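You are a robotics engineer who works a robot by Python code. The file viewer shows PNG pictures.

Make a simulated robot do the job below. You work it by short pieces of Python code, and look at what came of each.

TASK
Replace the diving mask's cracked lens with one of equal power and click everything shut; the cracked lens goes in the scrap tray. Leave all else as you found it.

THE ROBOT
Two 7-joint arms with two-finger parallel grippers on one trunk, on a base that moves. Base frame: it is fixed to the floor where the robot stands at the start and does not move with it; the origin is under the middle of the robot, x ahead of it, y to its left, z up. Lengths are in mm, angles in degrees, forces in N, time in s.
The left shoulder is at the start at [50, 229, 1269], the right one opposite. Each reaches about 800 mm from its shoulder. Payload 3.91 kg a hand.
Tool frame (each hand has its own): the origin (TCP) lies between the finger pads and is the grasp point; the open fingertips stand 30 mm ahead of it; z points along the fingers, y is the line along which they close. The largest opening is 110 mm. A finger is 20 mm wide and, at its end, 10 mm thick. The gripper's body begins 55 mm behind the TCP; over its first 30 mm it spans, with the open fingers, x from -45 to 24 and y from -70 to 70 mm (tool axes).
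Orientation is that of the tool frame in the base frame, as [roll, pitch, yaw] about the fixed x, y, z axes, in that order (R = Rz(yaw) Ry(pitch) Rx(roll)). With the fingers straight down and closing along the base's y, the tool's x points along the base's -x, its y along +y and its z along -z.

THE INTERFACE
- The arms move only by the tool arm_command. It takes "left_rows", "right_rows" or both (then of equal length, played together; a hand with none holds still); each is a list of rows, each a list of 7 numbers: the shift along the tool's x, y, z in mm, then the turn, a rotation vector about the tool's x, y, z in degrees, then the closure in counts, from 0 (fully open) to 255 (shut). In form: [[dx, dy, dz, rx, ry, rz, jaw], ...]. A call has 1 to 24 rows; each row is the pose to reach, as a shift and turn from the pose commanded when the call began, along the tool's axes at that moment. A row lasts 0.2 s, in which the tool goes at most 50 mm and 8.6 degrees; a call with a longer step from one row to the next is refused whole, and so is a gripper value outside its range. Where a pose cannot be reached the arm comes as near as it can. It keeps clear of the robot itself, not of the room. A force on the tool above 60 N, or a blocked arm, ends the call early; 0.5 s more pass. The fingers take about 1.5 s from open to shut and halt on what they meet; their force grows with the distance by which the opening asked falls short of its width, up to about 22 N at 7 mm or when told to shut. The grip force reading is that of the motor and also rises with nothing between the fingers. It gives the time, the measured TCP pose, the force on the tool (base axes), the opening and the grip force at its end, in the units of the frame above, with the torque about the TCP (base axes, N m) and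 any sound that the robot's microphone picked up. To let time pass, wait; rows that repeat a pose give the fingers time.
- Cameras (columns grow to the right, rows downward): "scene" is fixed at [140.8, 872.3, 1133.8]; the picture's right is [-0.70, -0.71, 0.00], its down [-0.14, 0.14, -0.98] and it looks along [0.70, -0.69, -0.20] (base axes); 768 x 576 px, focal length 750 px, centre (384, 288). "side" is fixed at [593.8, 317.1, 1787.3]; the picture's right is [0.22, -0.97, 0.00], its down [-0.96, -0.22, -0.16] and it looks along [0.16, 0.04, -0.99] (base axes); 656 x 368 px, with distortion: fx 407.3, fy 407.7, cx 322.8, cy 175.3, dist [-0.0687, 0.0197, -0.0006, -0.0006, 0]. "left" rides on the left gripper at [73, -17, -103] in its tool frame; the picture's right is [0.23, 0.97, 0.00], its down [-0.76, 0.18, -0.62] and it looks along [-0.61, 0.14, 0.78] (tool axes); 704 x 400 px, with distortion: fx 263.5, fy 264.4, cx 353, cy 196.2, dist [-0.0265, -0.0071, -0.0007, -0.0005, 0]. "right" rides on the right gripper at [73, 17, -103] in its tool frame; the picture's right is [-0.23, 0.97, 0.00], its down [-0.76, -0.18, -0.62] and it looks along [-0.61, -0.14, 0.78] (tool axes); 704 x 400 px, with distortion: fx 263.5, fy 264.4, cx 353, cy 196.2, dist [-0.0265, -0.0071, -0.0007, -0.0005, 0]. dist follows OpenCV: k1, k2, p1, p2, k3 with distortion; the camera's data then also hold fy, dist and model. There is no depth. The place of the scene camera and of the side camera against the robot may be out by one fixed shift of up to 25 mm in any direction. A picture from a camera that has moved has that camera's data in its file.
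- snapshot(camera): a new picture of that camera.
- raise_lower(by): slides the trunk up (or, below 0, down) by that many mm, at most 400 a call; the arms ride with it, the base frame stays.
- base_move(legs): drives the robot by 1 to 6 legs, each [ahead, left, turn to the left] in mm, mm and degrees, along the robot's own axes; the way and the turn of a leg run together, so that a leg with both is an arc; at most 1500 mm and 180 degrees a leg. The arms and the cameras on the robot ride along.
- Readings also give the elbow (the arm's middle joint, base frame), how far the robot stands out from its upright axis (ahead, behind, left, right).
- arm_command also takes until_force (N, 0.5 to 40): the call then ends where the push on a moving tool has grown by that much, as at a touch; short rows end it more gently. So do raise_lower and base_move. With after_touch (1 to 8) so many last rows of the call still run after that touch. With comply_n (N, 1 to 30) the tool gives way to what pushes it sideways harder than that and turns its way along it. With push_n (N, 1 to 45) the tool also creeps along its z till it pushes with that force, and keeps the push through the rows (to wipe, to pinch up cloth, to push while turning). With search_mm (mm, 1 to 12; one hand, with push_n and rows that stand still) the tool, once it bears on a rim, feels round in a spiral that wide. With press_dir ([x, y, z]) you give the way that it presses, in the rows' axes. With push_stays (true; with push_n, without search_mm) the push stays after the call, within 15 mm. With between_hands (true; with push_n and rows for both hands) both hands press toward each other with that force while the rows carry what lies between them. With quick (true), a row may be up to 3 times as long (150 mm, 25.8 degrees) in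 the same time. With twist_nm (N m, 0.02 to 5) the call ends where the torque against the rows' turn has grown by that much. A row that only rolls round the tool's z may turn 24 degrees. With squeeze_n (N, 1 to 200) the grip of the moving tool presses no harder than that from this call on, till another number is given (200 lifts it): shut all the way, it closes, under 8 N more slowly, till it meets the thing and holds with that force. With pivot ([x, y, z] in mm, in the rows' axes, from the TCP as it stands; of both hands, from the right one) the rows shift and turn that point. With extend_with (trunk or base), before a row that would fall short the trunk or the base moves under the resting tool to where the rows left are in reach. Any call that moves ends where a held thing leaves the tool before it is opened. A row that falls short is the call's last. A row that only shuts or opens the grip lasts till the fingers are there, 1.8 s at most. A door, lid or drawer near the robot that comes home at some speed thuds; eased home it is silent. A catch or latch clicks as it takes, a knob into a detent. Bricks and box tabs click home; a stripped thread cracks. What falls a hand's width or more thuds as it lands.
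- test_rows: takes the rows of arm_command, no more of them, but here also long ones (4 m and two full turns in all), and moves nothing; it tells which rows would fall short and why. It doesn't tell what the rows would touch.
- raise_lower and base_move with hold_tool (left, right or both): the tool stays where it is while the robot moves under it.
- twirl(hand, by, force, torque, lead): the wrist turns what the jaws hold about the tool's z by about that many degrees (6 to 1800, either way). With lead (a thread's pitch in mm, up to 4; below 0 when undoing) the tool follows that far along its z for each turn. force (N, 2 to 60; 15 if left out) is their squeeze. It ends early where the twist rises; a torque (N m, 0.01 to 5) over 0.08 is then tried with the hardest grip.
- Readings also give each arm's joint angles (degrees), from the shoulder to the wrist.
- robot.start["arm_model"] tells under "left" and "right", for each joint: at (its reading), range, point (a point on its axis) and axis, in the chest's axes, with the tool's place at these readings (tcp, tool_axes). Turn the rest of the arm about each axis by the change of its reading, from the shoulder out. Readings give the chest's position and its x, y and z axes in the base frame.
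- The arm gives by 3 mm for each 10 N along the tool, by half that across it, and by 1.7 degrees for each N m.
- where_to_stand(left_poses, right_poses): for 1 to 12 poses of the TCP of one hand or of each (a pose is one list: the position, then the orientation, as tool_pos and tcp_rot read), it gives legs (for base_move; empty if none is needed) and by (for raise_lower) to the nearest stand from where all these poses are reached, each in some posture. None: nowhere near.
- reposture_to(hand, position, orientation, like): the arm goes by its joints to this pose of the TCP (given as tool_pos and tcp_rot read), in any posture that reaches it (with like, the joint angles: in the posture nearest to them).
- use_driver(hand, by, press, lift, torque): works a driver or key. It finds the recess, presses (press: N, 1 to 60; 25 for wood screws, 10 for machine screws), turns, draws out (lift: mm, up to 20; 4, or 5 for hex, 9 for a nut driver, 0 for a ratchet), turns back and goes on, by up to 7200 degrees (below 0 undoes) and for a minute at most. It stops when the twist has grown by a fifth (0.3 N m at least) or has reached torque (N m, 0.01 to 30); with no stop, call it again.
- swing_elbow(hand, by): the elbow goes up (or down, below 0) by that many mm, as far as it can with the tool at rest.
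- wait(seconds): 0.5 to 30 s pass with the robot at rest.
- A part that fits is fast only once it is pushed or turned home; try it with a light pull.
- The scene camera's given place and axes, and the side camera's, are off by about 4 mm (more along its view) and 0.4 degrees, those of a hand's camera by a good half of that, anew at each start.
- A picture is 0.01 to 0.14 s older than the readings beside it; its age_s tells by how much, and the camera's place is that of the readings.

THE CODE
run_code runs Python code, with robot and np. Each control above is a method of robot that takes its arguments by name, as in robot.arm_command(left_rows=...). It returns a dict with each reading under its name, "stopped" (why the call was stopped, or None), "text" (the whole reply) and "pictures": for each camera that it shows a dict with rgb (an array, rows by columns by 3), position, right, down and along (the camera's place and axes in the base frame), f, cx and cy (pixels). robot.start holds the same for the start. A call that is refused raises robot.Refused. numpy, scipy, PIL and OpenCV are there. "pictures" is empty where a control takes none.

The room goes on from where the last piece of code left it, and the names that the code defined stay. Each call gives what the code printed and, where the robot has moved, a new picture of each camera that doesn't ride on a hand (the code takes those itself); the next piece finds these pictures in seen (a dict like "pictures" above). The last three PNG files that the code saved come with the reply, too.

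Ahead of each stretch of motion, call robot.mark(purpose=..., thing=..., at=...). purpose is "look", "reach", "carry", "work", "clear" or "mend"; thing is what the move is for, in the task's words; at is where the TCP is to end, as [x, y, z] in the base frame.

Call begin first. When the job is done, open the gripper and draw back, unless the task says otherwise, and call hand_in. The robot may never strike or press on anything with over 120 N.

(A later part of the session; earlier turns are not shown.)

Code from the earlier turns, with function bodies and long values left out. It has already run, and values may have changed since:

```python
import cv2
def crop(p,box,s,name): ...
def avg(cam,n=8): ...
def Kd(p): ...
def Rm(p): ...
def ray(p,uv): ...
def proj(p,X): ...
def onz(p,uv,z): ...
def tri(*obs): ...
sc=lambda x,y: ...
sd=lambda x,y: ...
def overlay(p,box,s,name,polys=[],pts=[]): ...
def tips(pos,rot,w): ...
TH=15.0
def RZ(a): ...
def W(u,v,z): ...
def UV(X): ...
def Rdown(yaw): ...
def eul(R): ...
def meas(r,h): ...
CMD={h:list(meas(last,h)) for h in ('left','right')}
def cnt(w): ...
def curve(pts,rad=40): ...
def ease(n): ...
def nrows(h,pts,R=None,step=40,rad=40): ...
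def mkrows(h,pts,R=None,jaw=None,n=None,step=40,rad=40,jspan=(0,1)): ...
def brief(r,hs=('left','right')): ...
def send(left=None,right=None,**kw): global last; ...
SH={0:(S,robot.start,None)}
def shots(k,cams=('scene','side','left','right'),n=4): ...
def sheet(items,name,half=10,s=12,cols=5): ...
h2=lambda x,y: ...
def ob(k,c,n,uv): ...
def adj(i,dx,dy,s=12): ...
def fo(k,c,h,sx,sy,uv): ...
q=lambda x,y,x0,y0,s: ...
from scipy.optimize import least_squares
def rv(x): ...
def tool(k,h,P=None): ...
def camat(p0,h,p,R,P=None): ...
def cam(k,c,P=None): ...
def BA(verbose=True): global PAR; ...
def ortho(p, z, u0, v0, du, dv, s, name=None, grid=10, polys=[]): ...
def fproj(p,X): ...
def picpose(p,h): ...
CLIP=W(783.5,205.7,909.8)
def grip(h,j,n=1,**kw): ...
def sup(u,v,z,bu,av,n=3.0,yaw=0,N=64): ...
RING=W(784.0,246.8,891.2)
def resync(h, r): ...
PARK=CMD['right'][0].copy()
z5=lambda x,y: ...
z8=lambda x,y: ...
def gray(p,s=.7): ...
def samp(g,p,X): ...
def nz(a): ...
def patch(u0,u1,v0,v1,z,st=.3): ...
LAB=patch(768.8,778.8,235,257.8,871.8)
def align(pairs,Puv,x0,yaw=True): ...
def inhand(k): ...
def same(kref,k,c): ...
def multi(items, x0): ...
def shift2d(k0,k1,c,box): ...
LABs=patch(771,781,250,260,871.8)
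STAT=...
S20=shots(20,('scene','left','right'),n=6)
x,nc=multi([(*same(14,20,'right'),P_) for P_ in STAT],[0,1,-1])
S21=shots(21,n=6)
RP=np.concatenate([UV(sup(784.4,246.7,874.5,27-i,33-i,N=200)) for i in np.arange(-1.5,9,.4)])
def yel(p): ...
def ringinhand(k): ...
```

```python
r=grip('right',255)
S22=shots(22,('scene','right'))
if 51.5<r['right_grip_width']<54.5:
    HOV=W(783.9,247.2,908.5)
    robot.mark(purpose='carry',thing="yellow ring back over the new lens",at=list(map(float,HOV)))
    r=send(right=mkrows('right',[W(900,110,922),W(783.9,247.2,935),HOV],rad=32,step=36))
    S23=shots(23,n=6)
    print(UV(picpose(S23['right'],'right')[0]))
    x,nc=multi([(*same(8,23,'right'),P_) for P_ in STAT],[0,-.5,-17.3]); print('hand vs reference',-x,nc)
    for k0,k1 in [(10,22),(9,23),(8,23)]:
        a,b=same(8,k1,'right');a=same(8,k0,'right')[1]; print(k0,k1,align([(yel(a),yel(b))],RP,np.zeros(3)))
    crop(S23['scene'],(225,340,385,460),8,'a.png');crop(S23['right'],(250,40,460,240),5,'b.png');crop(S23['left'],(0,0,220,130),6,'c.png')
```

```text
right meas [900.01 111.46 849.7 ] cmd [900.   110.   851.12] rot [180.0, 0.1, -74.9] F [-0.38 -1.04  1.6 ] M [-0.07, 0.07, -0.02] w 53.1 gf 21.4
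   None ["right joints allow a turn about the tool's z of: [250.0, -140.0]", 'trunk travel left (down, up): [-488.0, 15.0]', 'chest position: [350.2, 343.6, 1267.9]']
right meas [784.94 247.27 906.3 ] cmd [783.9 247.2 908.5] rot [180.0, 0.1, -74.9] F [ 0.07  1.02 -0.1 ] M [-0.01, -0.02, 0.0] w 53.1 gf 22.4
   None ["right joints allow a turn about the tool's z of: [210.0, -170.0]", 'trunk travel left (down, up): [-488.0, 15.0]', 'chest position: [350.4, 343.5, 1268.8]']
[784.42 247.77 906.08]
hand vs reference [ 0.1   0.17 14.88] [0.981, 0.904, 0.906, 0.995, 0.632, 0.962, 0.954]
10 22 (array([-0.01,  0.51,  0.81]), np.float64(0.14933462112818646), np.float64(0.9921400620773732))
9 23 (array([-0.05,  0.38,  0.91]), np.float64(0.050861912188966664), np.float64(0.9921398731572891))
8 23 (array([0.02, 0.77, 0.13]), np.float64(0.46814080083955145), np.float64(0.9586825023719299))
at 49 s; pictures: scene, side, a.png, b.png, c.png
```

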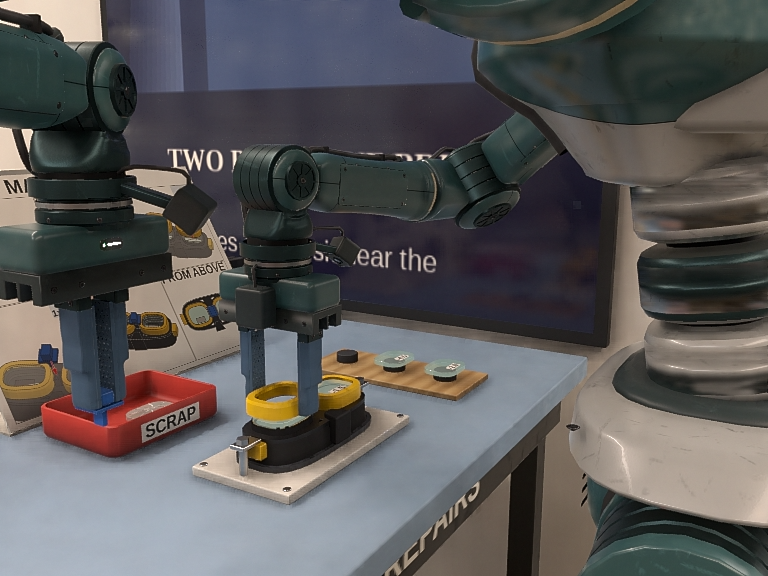

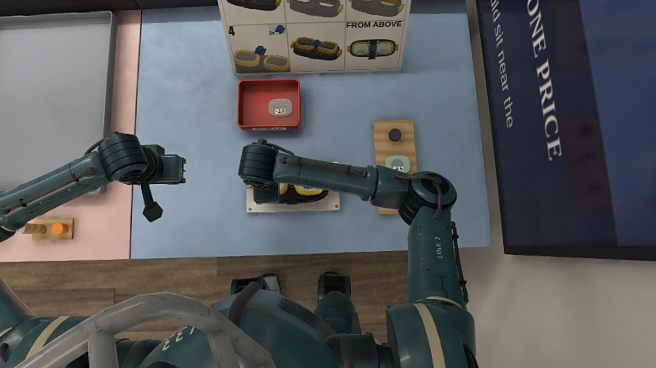

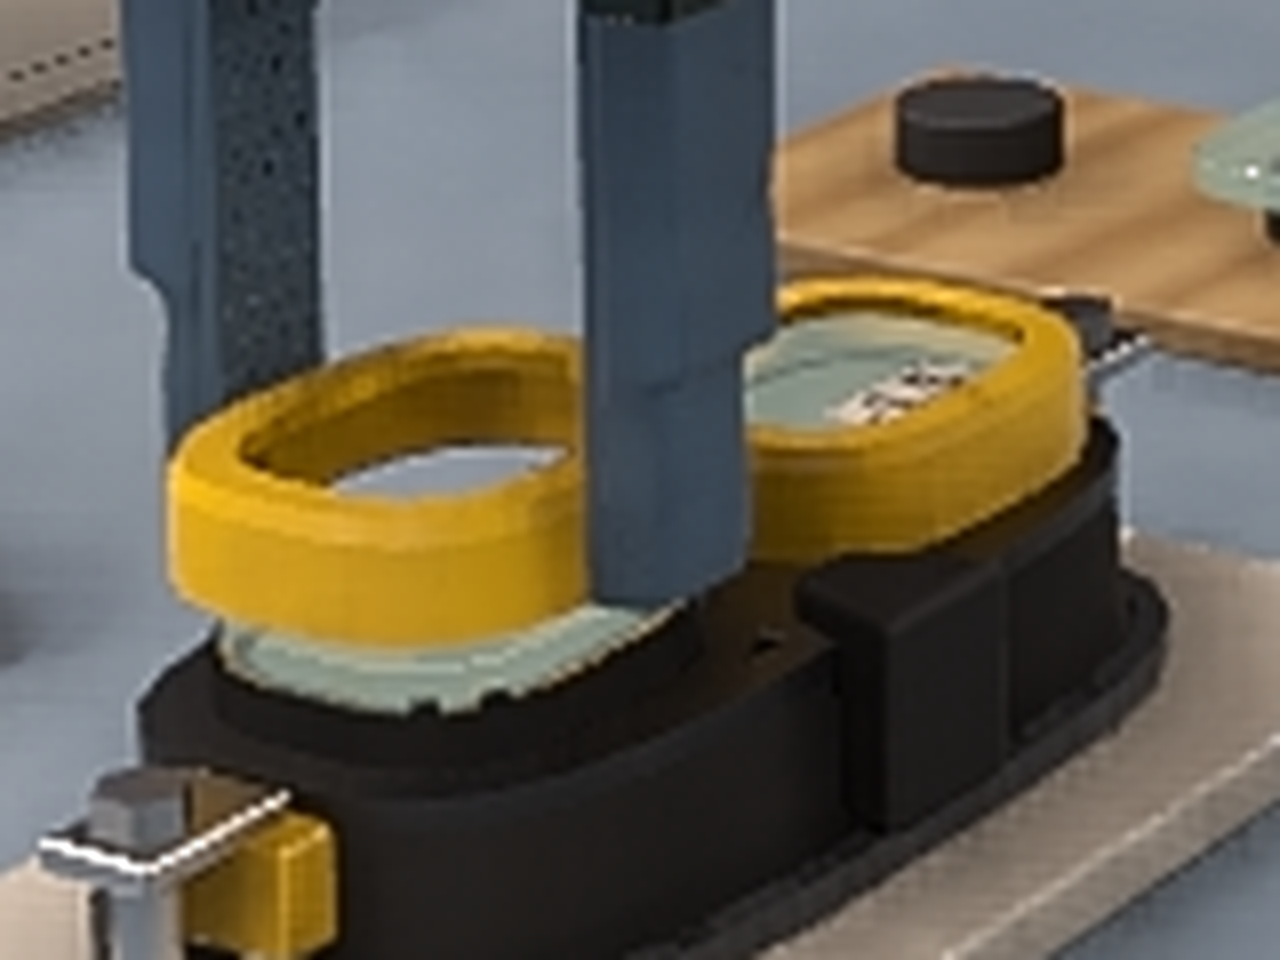

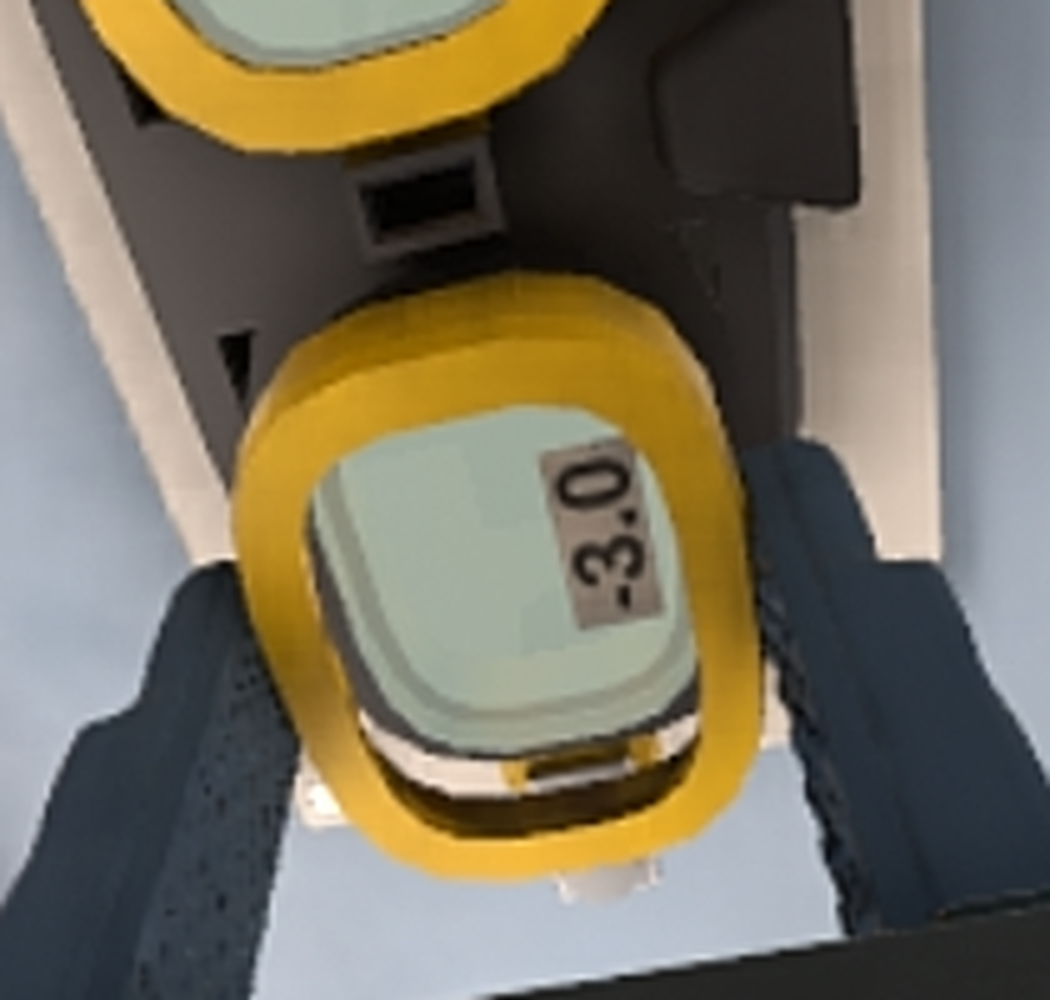

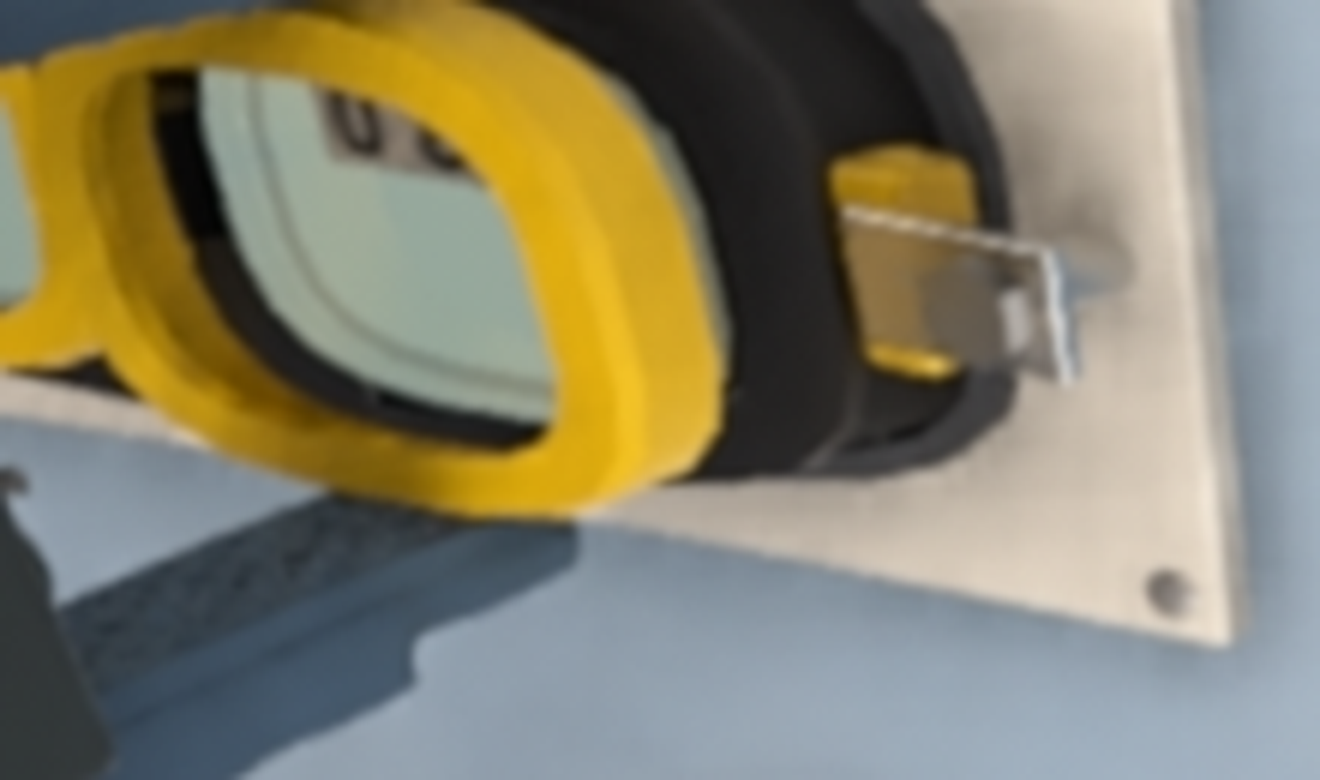

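```python
ST2=[STAT[0],patch(775,793,200,208,872,.3),STAT[3],STAT[5],patch(832,845,190,235,828.5,.5),LAB]
for k in (9,23):
    x,nc=multi([(*same(8,k,'right'),P_) for P_ in ST2[:5 if k==9 else 6]],[0,-.5,-15.5 if k==23 else -28]); print(k,'hand vs reference',-x,nc)
def yb(p):
    a=p['rgb'].astype(float); y=(a[...,0]-a[...,2])/(a[...,0]+a[...,2]+40); p=dict(p); p['rgb']=np.repeat((np.clip((y-.1)/.5,0,1)*255)[...,None],3,2).astype(np.uint8); return p
bot=np.concatenate([UV(sup(784.4,246.7,z,27,33.3,N=300)) for z in np.arange(855,863,.4)])
inn=np.concatenate([UV(sup(784.4,246.7,874.5,27-i,33-i,N=300)) for i in np.arange(4,10,.4)])
for k0,k1,z in [(8,23,16),(8,9,28)]:
    it=[(*map(yb,same(k0,k1,'left')),bot[bot[:,1]>268]),(*map(yb,same(k0,k1,'left')),inn[inn[:,1]>262]),(*map(yb,same(k0,k1,'scene')),bot[(bot[:,1]>266)&(bot[:,0]<802)]),(*map(yb,same(k0,k1,'scene')),inn[(inn[:,1]>262)&(inn[:,0]<795)])]
    print(k0,k1,multi(it,[0,.5,z]))
cs=cam(23,'scene')
overlay(cs,(235,370,335,440),12,'a.png',[sup(784.5,247.2,z+16,27,33.3) for z in (874.5,858.5)])
overlay(cam(8,'scene'),(235,385,335,455),12,'b.png',[sup(784.4,246.7,z,27,33.3) for z in (874.5,858.5)])
```

```text
9 hand vs reference [ 1.13  0.58 27.9 ] [0.972, 0.962, 0.996, 0.959, 0.978]
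23 hand vs reference [ 0.22 -0.08 15.48] [0.979, 0.974, 0.995, 0.962, 0.977, 0.972]
8 23 (array([ 0.88, -1.04, 14.92]), [0.982, 0.963, 0.752, 0.677])
8 9 (array([ 2.14, -1.8 , 26.1 ]), [0.956, 0.972, 0.733, 0.676])
at 49 s; pictures: a.png, b.png
```

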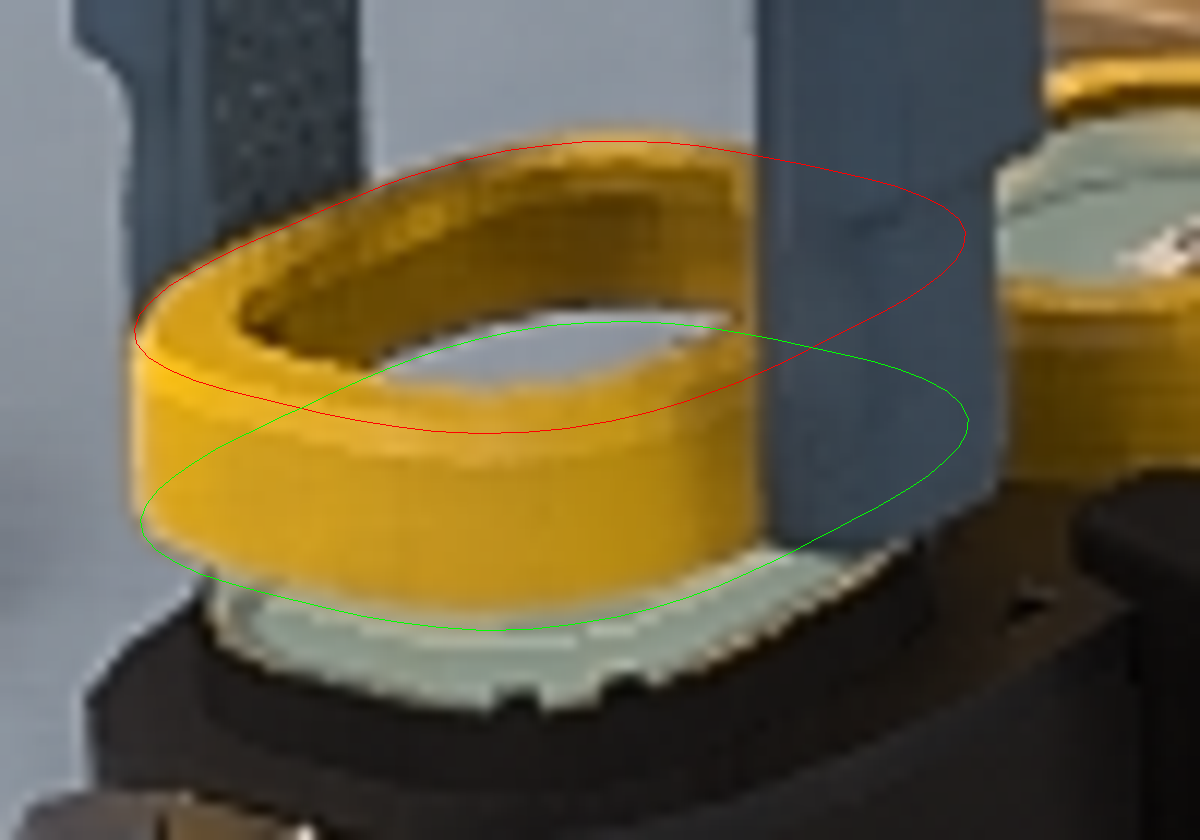

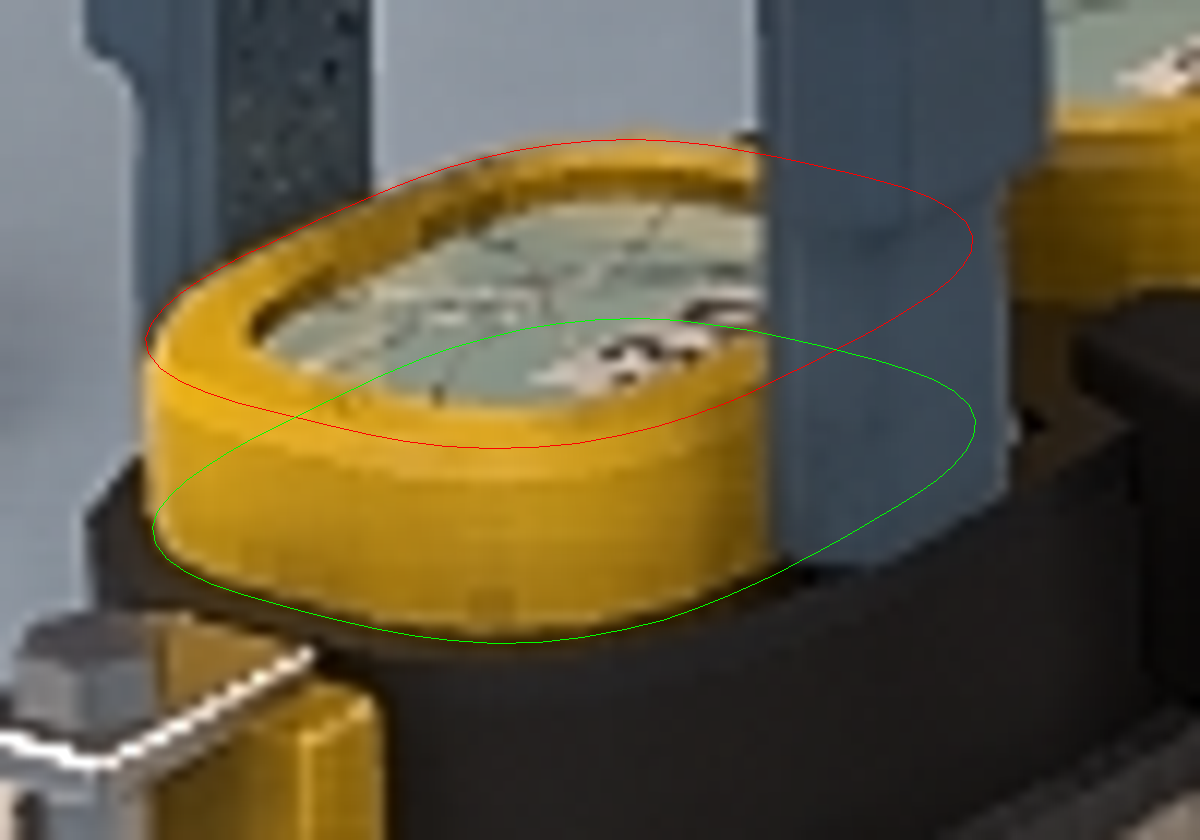

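```python
robot.mark(purpose='work',thing="yellow ring, pressed home over the new lens",at=list(map(float,RING)))
r=send(right=[[.3,.25,z,0,0,0,255] for z in (1.5,4,6.5,9,11,12.7,14,15,16,17,18)],until_force=5)
S24=shots(24,('scene','left','right'),n=4)
x,nc=multi([(*same(8,24,'right'),P_) for P_ in ST2],[0,0,890.4-r['right_tool_pos'][2]]); print('hand vs reference',-x,nc)
crop(S24['scene'],(225,340,385,460),8,'a.png');crop(S24['right'],(250,40,460,240),5,'b.png')
```

```text
right meas [784.65 246.93 897.9 ] cmd [783.65 246.9  890.5 ] rot [180.0, 0.1, -74.9] F [-0.03 -0.51 -0.4 ] M [-0.06, -0.04, -0.01] w 53.1 gf 21.6
   stopped in row 7 (right hand): the force on the tool changed by as much as was asked; the commanded pose now lies on the row's line, as far along as the tool got ["right joints allow a turn about the tool's z of: [190.0, -170.0]", 'trunk travel left (down, up): [-489.0, 14.0]', 'chest position: [350.4, 343.5, 1268.8]', "stopped in row 7 (right hand): the force on the tool changed by as much as was asked; the commanded pose now lies on the row's line, as far along as the tool got"]
hand vs reference [-0.08  0.25  6.49] [0.992, 0.971, 0.996, 0.957, 0.977, 0.983]
at 51 s; pictures: scene, side, a.png, b.png
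```

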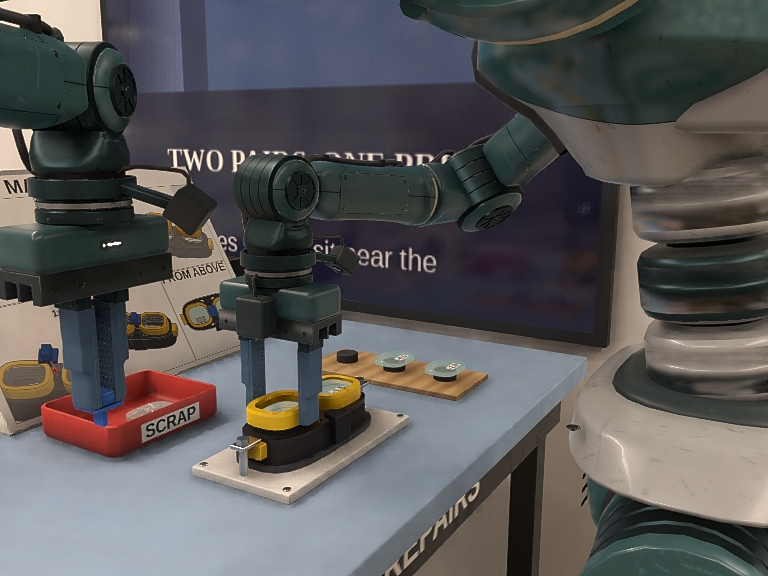

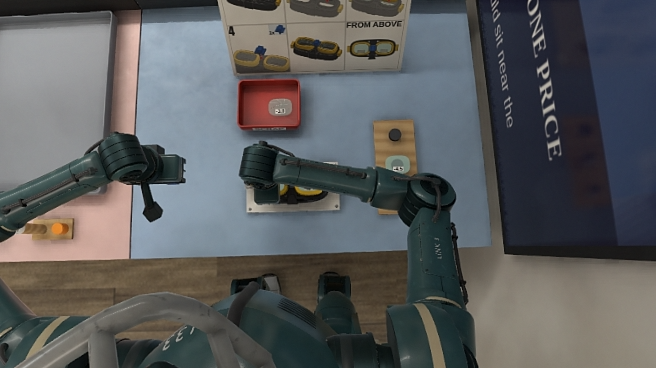

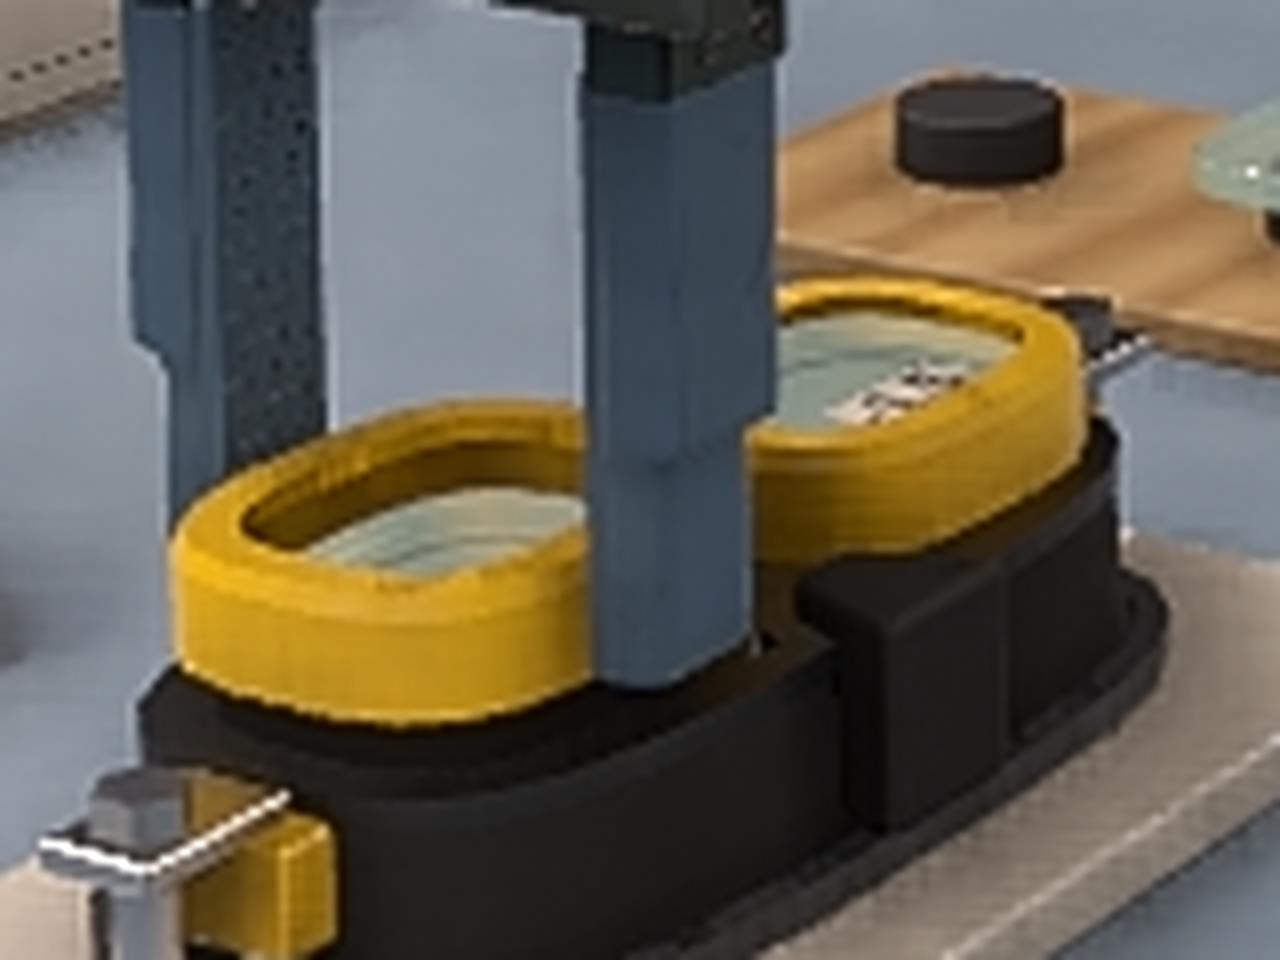

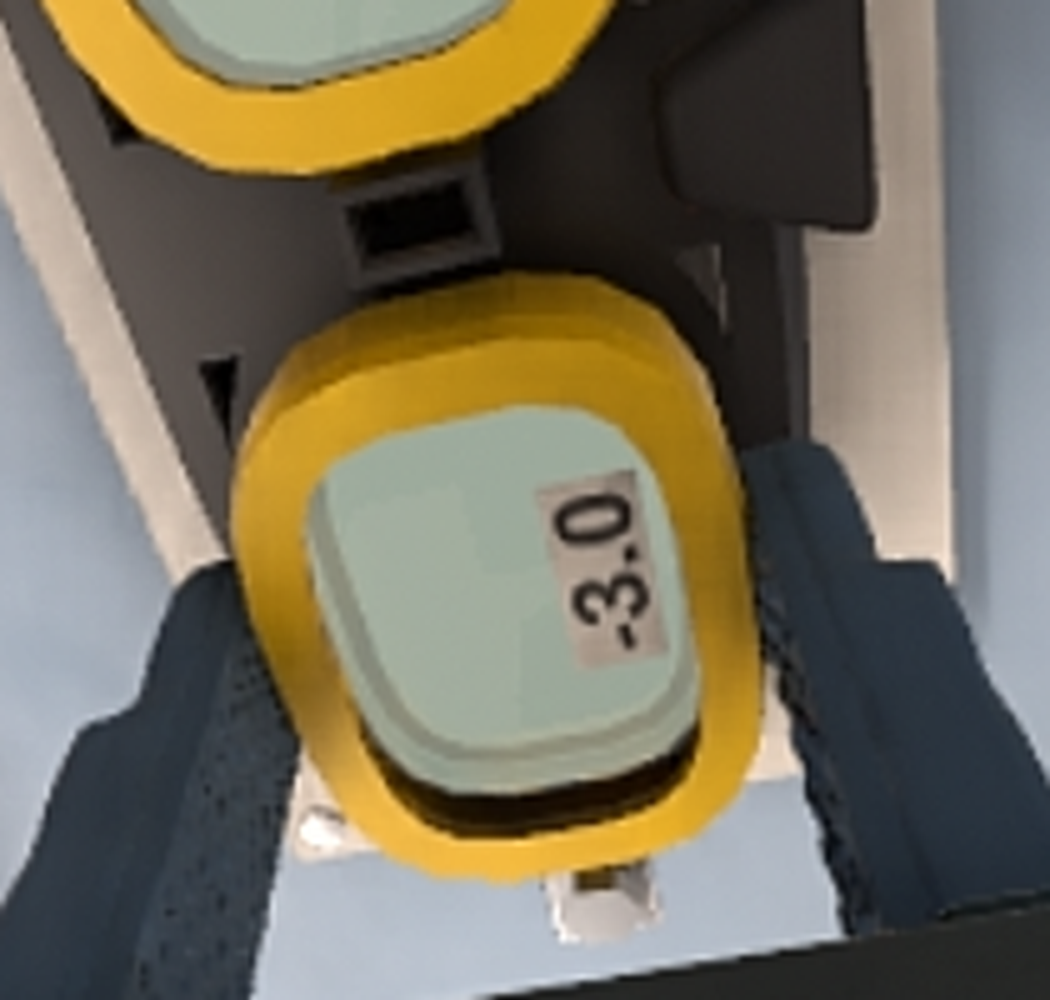

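```python
CMD['right'][0][2]=897.6
r=send(right=[[.9,0,z,0,0,0,255] for z in (0,.8,1.8,3,4.2,5.4,6.5,7.5,8.5,9.5)],until_force=7)
S25=shots(25,('scene','left','right'),n=4)
x,nc=multi([(*same(8,25,'right'),P_) for P_ in ST2],[0,0,890.4-r['right_tool_pos'][2]]); print('hand vs reference',-x,nc)
crop(S25['scene'],(225,340,385,460),8,'a.png');crop(S25['right'],(250,40,460,240),5,'b.png')
```

```text
right meas [784.8  245.96 890.9 ] cmd [783.65 246.   888.1 ] rot [180.0, 0.1, -75.0] F [-0.76 -2.07  5.2 ] M [-0.08, 0.05, 0.04] w 53.1 gf 21.7
   None ["right joints allow a turn about the tool's z of: [190.0, -170.0]", 'trunk travel left (down, up): [-489.0, 14.0]', 'chest position: [350.0, 344.4, 1268.9]', 'heard: snap']
hand vs reference [-0.05 -0.53 -0.96] [0.99, 0.989, 0.998, 0.972, 0.989, 0.99]
at 54 s; pictures: scene, side, a.png, b.png
```

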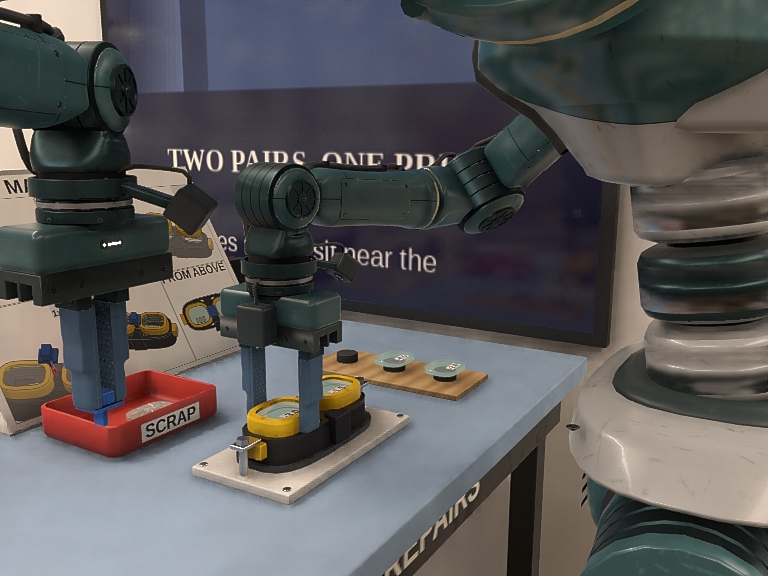

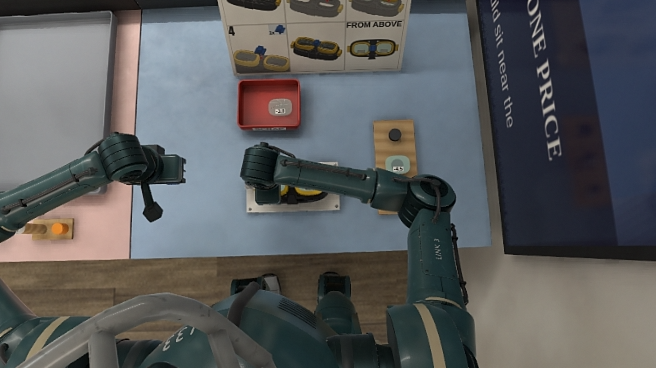

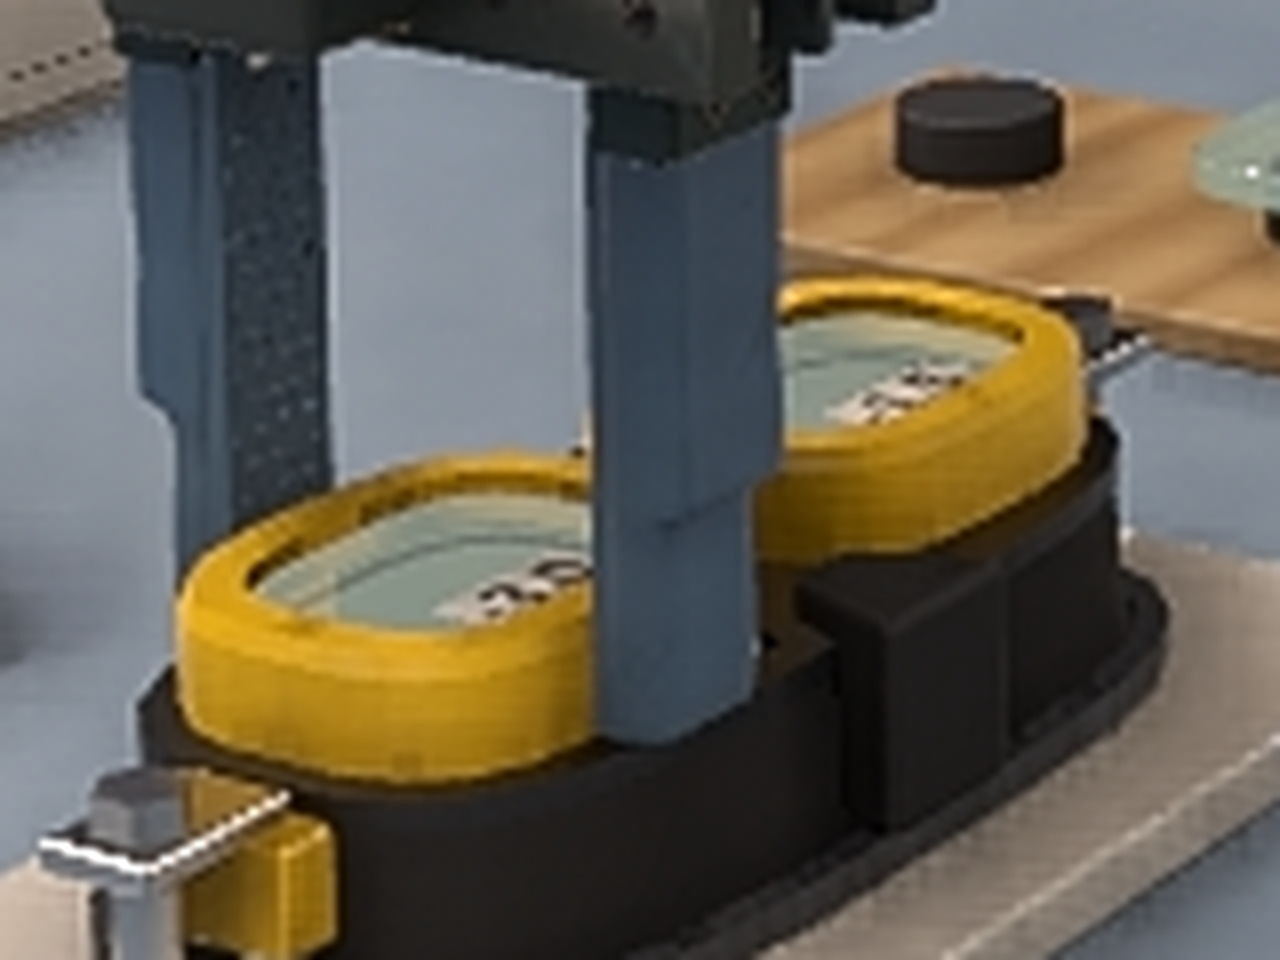

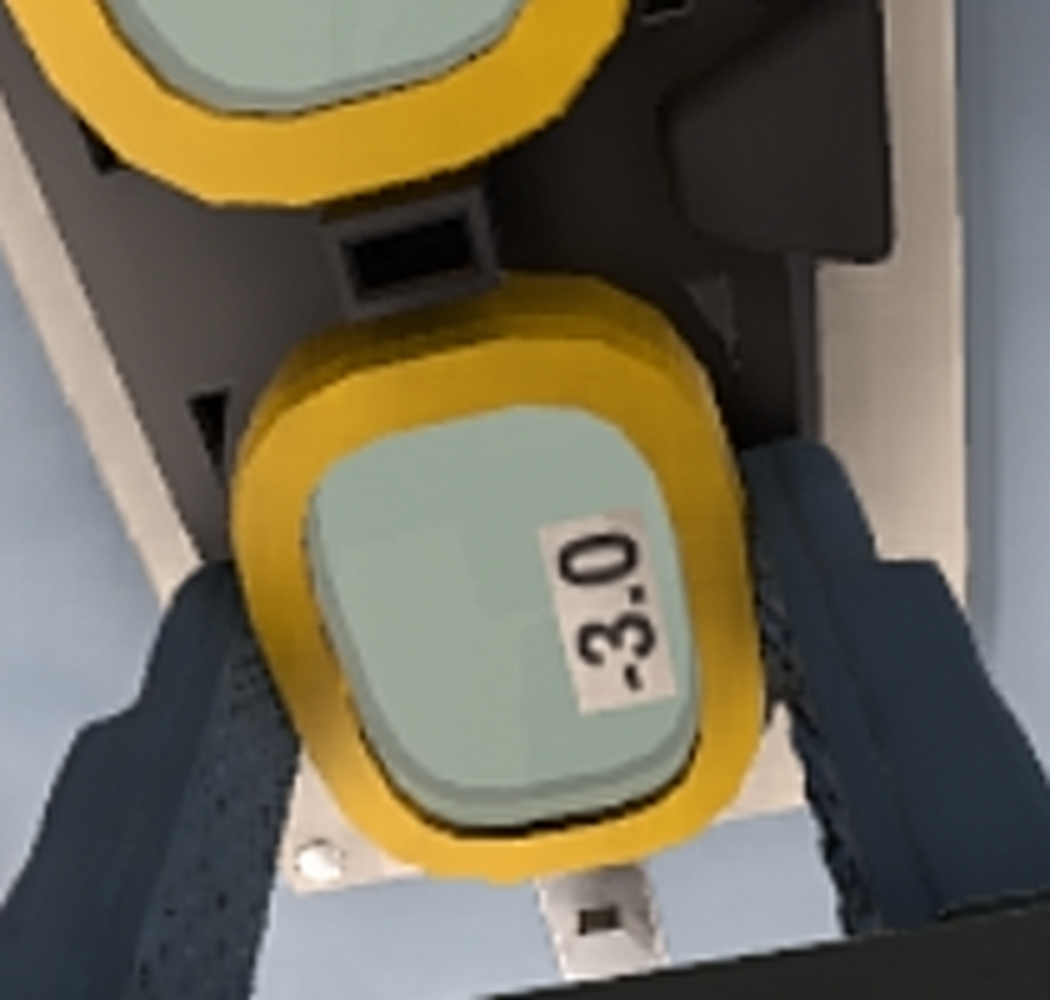

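```python
r=send(right=[[0,0,-z,0,0,0,255] for z in (1.2,2.2,2.8)])
S26=shots(26,('scene','left','right'),n=4)
x,nc=multi([(*same(8,26,'right'),P_) for P_ in ST2],[0,0,0]); print('hand vs reference',-x,nc)
print([robot.snapshot(camera='right').get('right_wrist_force') for i in range(4)])
```

```text
right meas [784.8  245.96 890.9 ] cmd [783.65 246.   890.9 ] rot [180.0, 0.1, -75.0] F [ 0.82 -0.01 -2.8 ] M [0.03, -0.02, 0.02] w 53.1 gf 22.1
   None ["right joints allow a turn about the tool's z of: [190.0, -170.0]", 'trunk travel left (down, up): [-489.0, 14.0]', 'chest position: [351.4, 344.8, 1269.2]']
hand vs reference [-0.06 -0.54 -0.95] [0.99, 0.989, 0.998, 0.974, 0.99, 0.99]
[None, None, None, None]
at 54 s; pictures: scene, side
```

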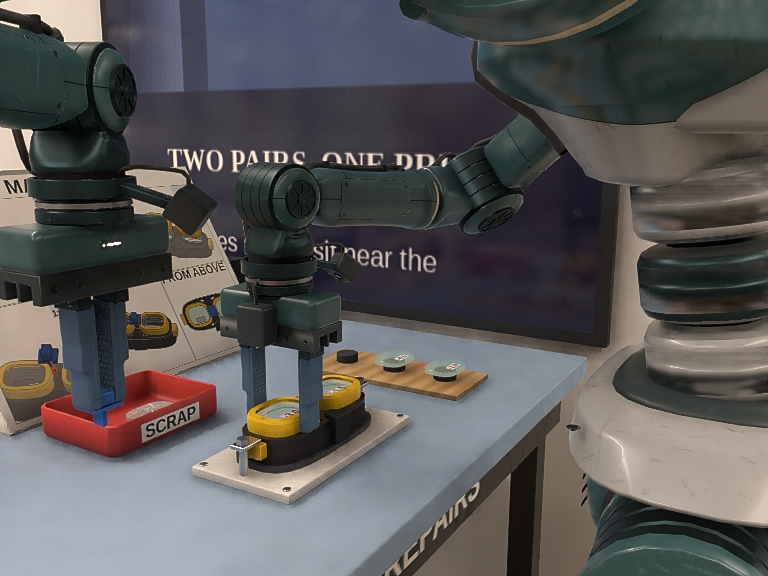

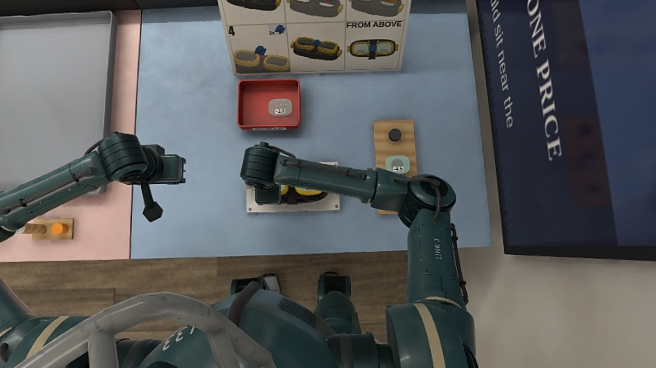

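```python
robot.mark(purpose='clear',thing="yellow ring",at=list(map(float,CMD['right'][0])))
r=grip('right',cnt(66))
lpts=[W(783.5,212,958),W(783.5,206.1,927.8)]; rpts=[W(783.7,246,938),W(890,45,965)]
n=10
rr=mkrows('right',rpts,jaw=0.,n=n-1,rad=28); rr=rr+[rr[-1]]*2
lr=[[0,0,0,0,0,0,255.]]+mkrows('left',lpts,n=n)
t=robot.test_rows(left_rows=lr,right_rows=rr)['text'];print(t)
gaps=[]
for a,b in zip(lr,rr):
    A,B=UV(CMD['left'][0]+CMD['left'][1]@a[:3]),UV(CMD['right'][0]+CMD['right'][1]@b[:3]); print(A,B); gaps.append(A[1]-B[1])
if 'every row' in t and min(gaps)>158:
    robot.mark(purpose='carry',thing="blue clip back into its socket",at=list(map(float,lpts[-1])))
    r=send(lr,rr)
    S27=shots(27,n=6)
    print(UV(picpose(S27['left'],'left')[0]))
    LAB2=LAB+[0,-81.5,0]
    SL=[LAB,LAB2,patch(797,815,150,175,874.5,.4),patch(797,815,240,262,874.5,.4),patch(770,798,266,284,874.5,.4),patch(770,798,128,146,874.5,.4)]
    for k0,k1,z in [(4,3,0),(4,5,25),(4,27,18),(5,27,-7)]:
        x,nc=multi([(*same(k0,k1,'left'),P_) for P_ in SL],[0,0,-z]); print(k0,k1,'hand vs reference',-x,nc)
    print('clip in hand px',shift2d(5,27,'left',(340,134,368,180)),shift2d(4,5,'left',(343,136,364,172)))
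    crop(S27['scene'],(260,340,360,430),10,'a.png');crop(S27['left'],(270,90,440,220),7,'b.png')
```

```text
right meas [784.64 246.52 891.7 ] cmd [783.65 246.   890.9 ] rot [180.0, 0.1, -74.9] F [ 0.3  -0.81  1.1 ] M [-0.01, 0.01, -0.01] w 66.1 gf 0.0
   None ["right joints allow a turn about the tool's z of: [190.0, -170.0]", 'trunk travel left (down, up): [-489.0, 14.0]', 'chest position: [351.4, 344.8, 1269.3]']
every row is in reach
[790. 450. 975.] [783.66 246.   901.14]
[789.76 441.25 974.37] [784.66 244.16 925.74]
[789.18 420.   972.86] [800.36 214.5  942.23]
[788.26 386.25 970.45] [818.69 179.83 946.89]
[787.34 352.5  968.04] [837.03 145.16 951.55]
[786.42 318.75 965.62] [855.37 110.49 956.2 ]
[785.49 285.   963.21] [873.7   75.82 960.86]
[784.57 251.25 960.79] [885.25  53.99 963.79]
[783.7  218.39 953.61] [890.  45. 965.]
[783.5  207.78 936.41] [890.  45. 965.]
[783.5 206.1 927.8] [890.  45. 965.]
left meas [784.26 206.45 928.6 ] cmd [783.5 206.1 927.8] rot [180.0, 0.1, -165.2] F [-0.04  0.63 -0.3 ] M [-0.02, 0.0, -0.01] w 10.9 gf 21.6
right meas [891.42  44.6  964.9 ] cmd [890.  45. 965.] rot [180.0, 0.1, -74.9] F [-0.17 -0.26 -0.3 ] M [-0.02, 0.01, 0.0] w 110.0 gf 0.0
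   None ["left joints allow a turn about the tool's z of: [260.0, -110.0]", "right joints allow a turn about the tool's z of: [220.0, -130.0]", 'trunk travel left (down, up): [-489.0, 14.0]', 'chest position: [351.4, 344.8, 1268.8]']
[785.06 206.47 928.73]
4 3 hand vs reference [ 0.29 -0.57 -0.13] [0.997, 0.985, 0.755, 0.52, 0.996, 0.991]
4 5 hand vs reference [ 0.12 -0.34 25.01] [0.98, 0.968, 0.907, 0.735, 0.855, 0.881]
4 27 hand vs reference [ 0.62 -0.34 19.76] [0.986, 0.981, 0.945, 0.871, 0.9, 0.903]
5 27 hand vs reference [ 0.51 -0.02 -5.2 ] [0.981, 0.986, 0.961, 0.894, 0.989, 0.981]
clip in hand px (array([ 0.05, -0.05]), 0.998) (array([-0.14,  0.03]), 0.993)
at 58 s; pictures: scene, side, a.png, b.png
```

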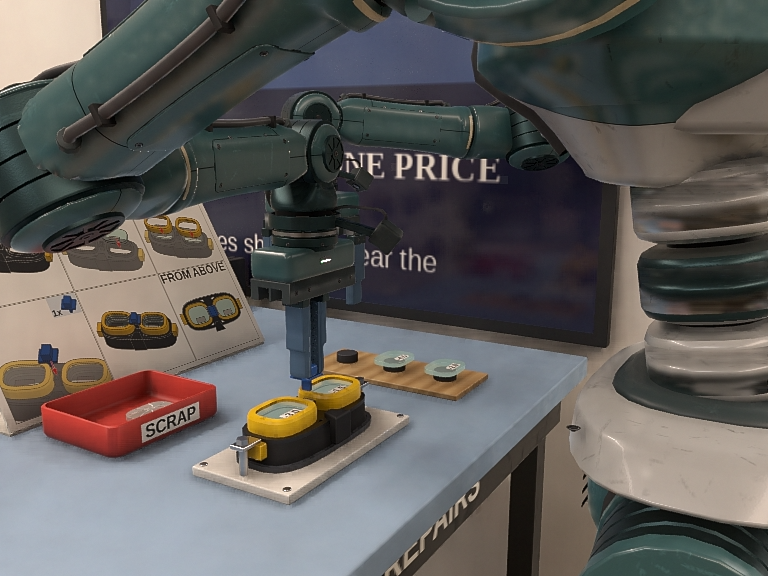

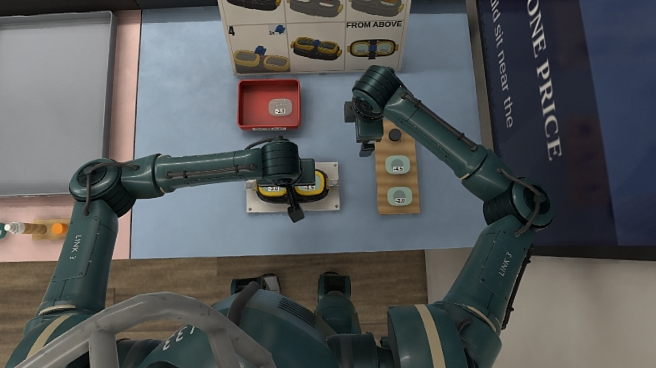

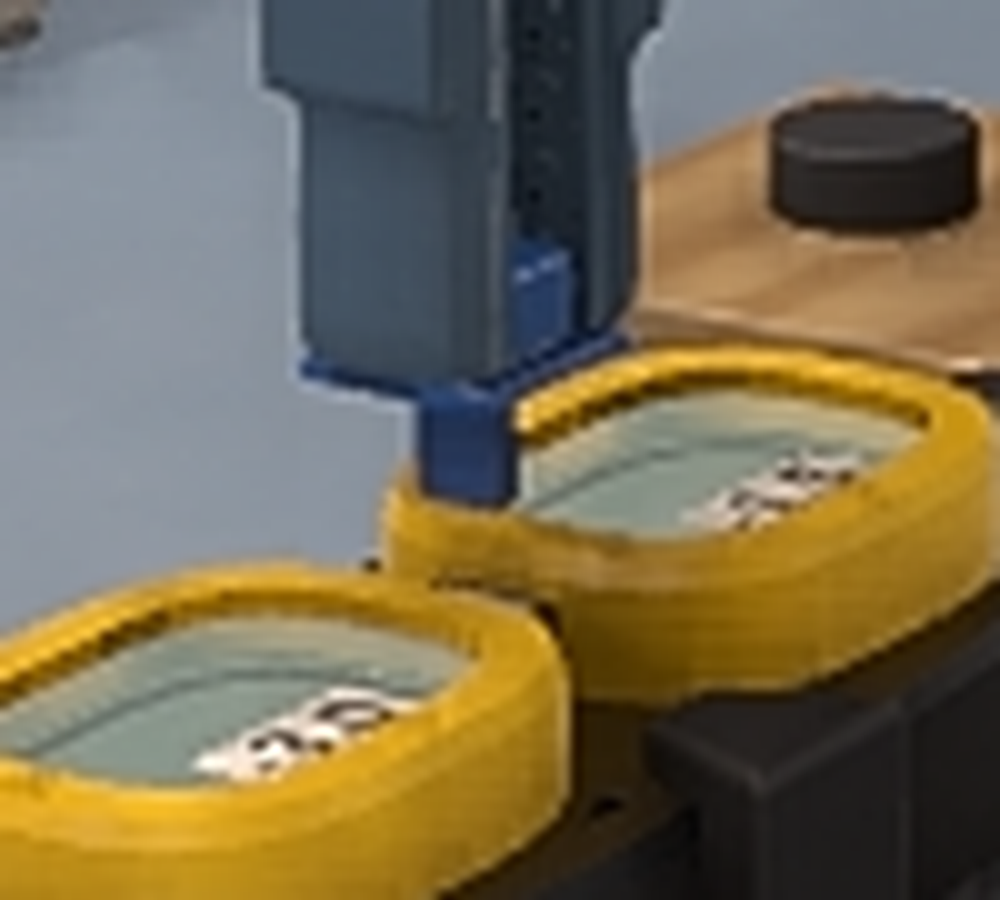

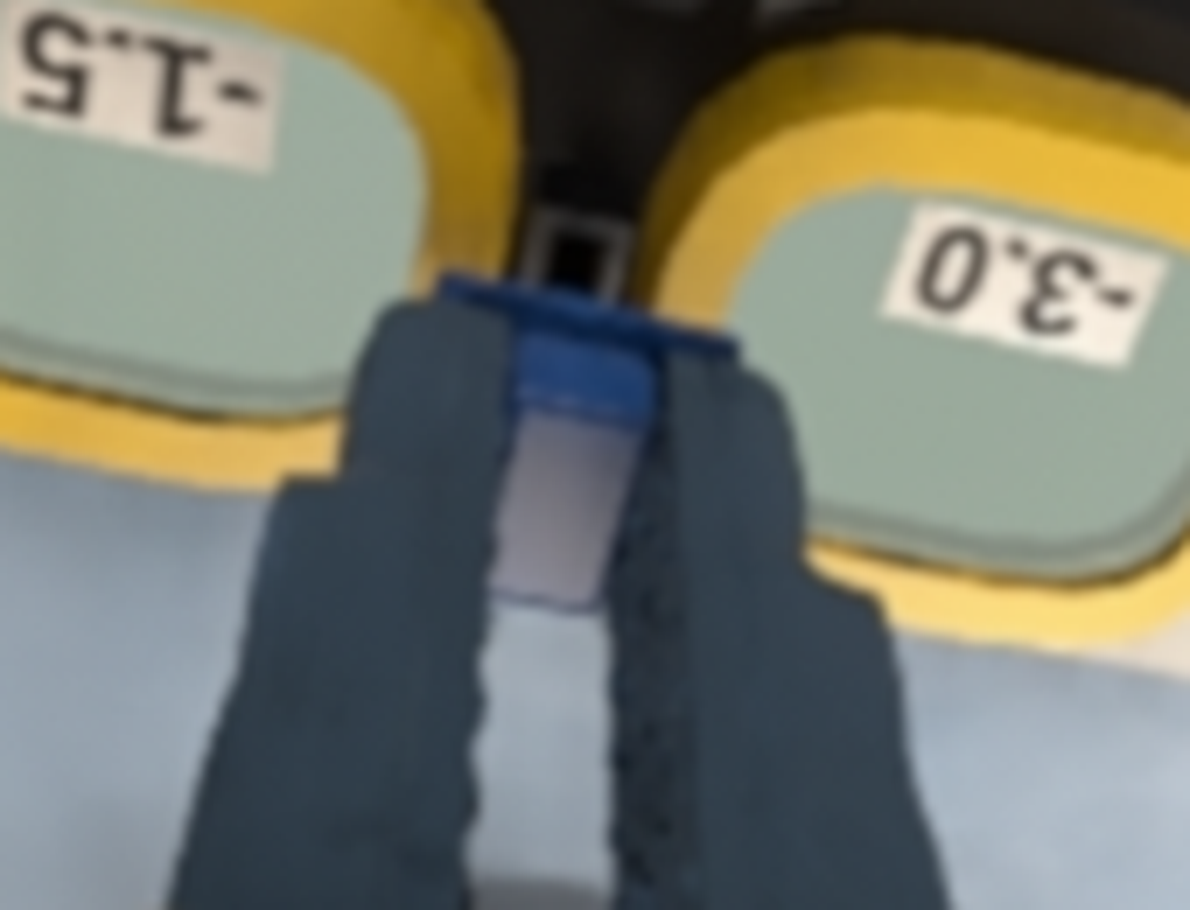

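```python
robot.mark(purpose='work',thing="blue clip, pressed home",at=list(map(float,CLIP)))
r=send(left=[[.55,.35,z,0,0,0,255] for z in (2,4.5,6.5,8,10,12.5,15,17,18.5,19.8,20.8,21.8)],until_force=8)
S28=shots(28,('scene','left'))
x,nc=multi([(*same(4,28,'left'),P_) for P_ in SL],[0,0,909.2-r['left_tool_pos'][2]]); print('hand vs reference',-x,nc)
print('clip in hand px',shift2d(27,28,'left',(343,136,364,172)))
crop(S28['scene'],(260,340,360,430),10,'a.png');crop(S28['left'],(270,90,440,220),7,'b.png')
```

```text
left meas [784.32 205.92 907.2 ] cmd [782.95 206.45 906.  ] rot [-179.9, 0.2, -165.2] F [0.72 1.15 6.  ] M [0.06, 0.02, -0.02] w 10.9 gf 21.6
   None ["left joints allow a turn about the tool's z of: [260.0, -120.0]", 'trunk travel left (down, up): [-489.0, 14.0]', 'chest position: [351.0, 344.9, 1269.7]', 'heard: snap']
hand vs reference [-0.   -0.03 -0.06] [0.987, 0.999, 0.997, 0.989, 0.998, 0.998]
clip in hand px (array([0.09, 0.03]), 0.996)
at 61 s; pictures: scene, side, a.png, b.png
```

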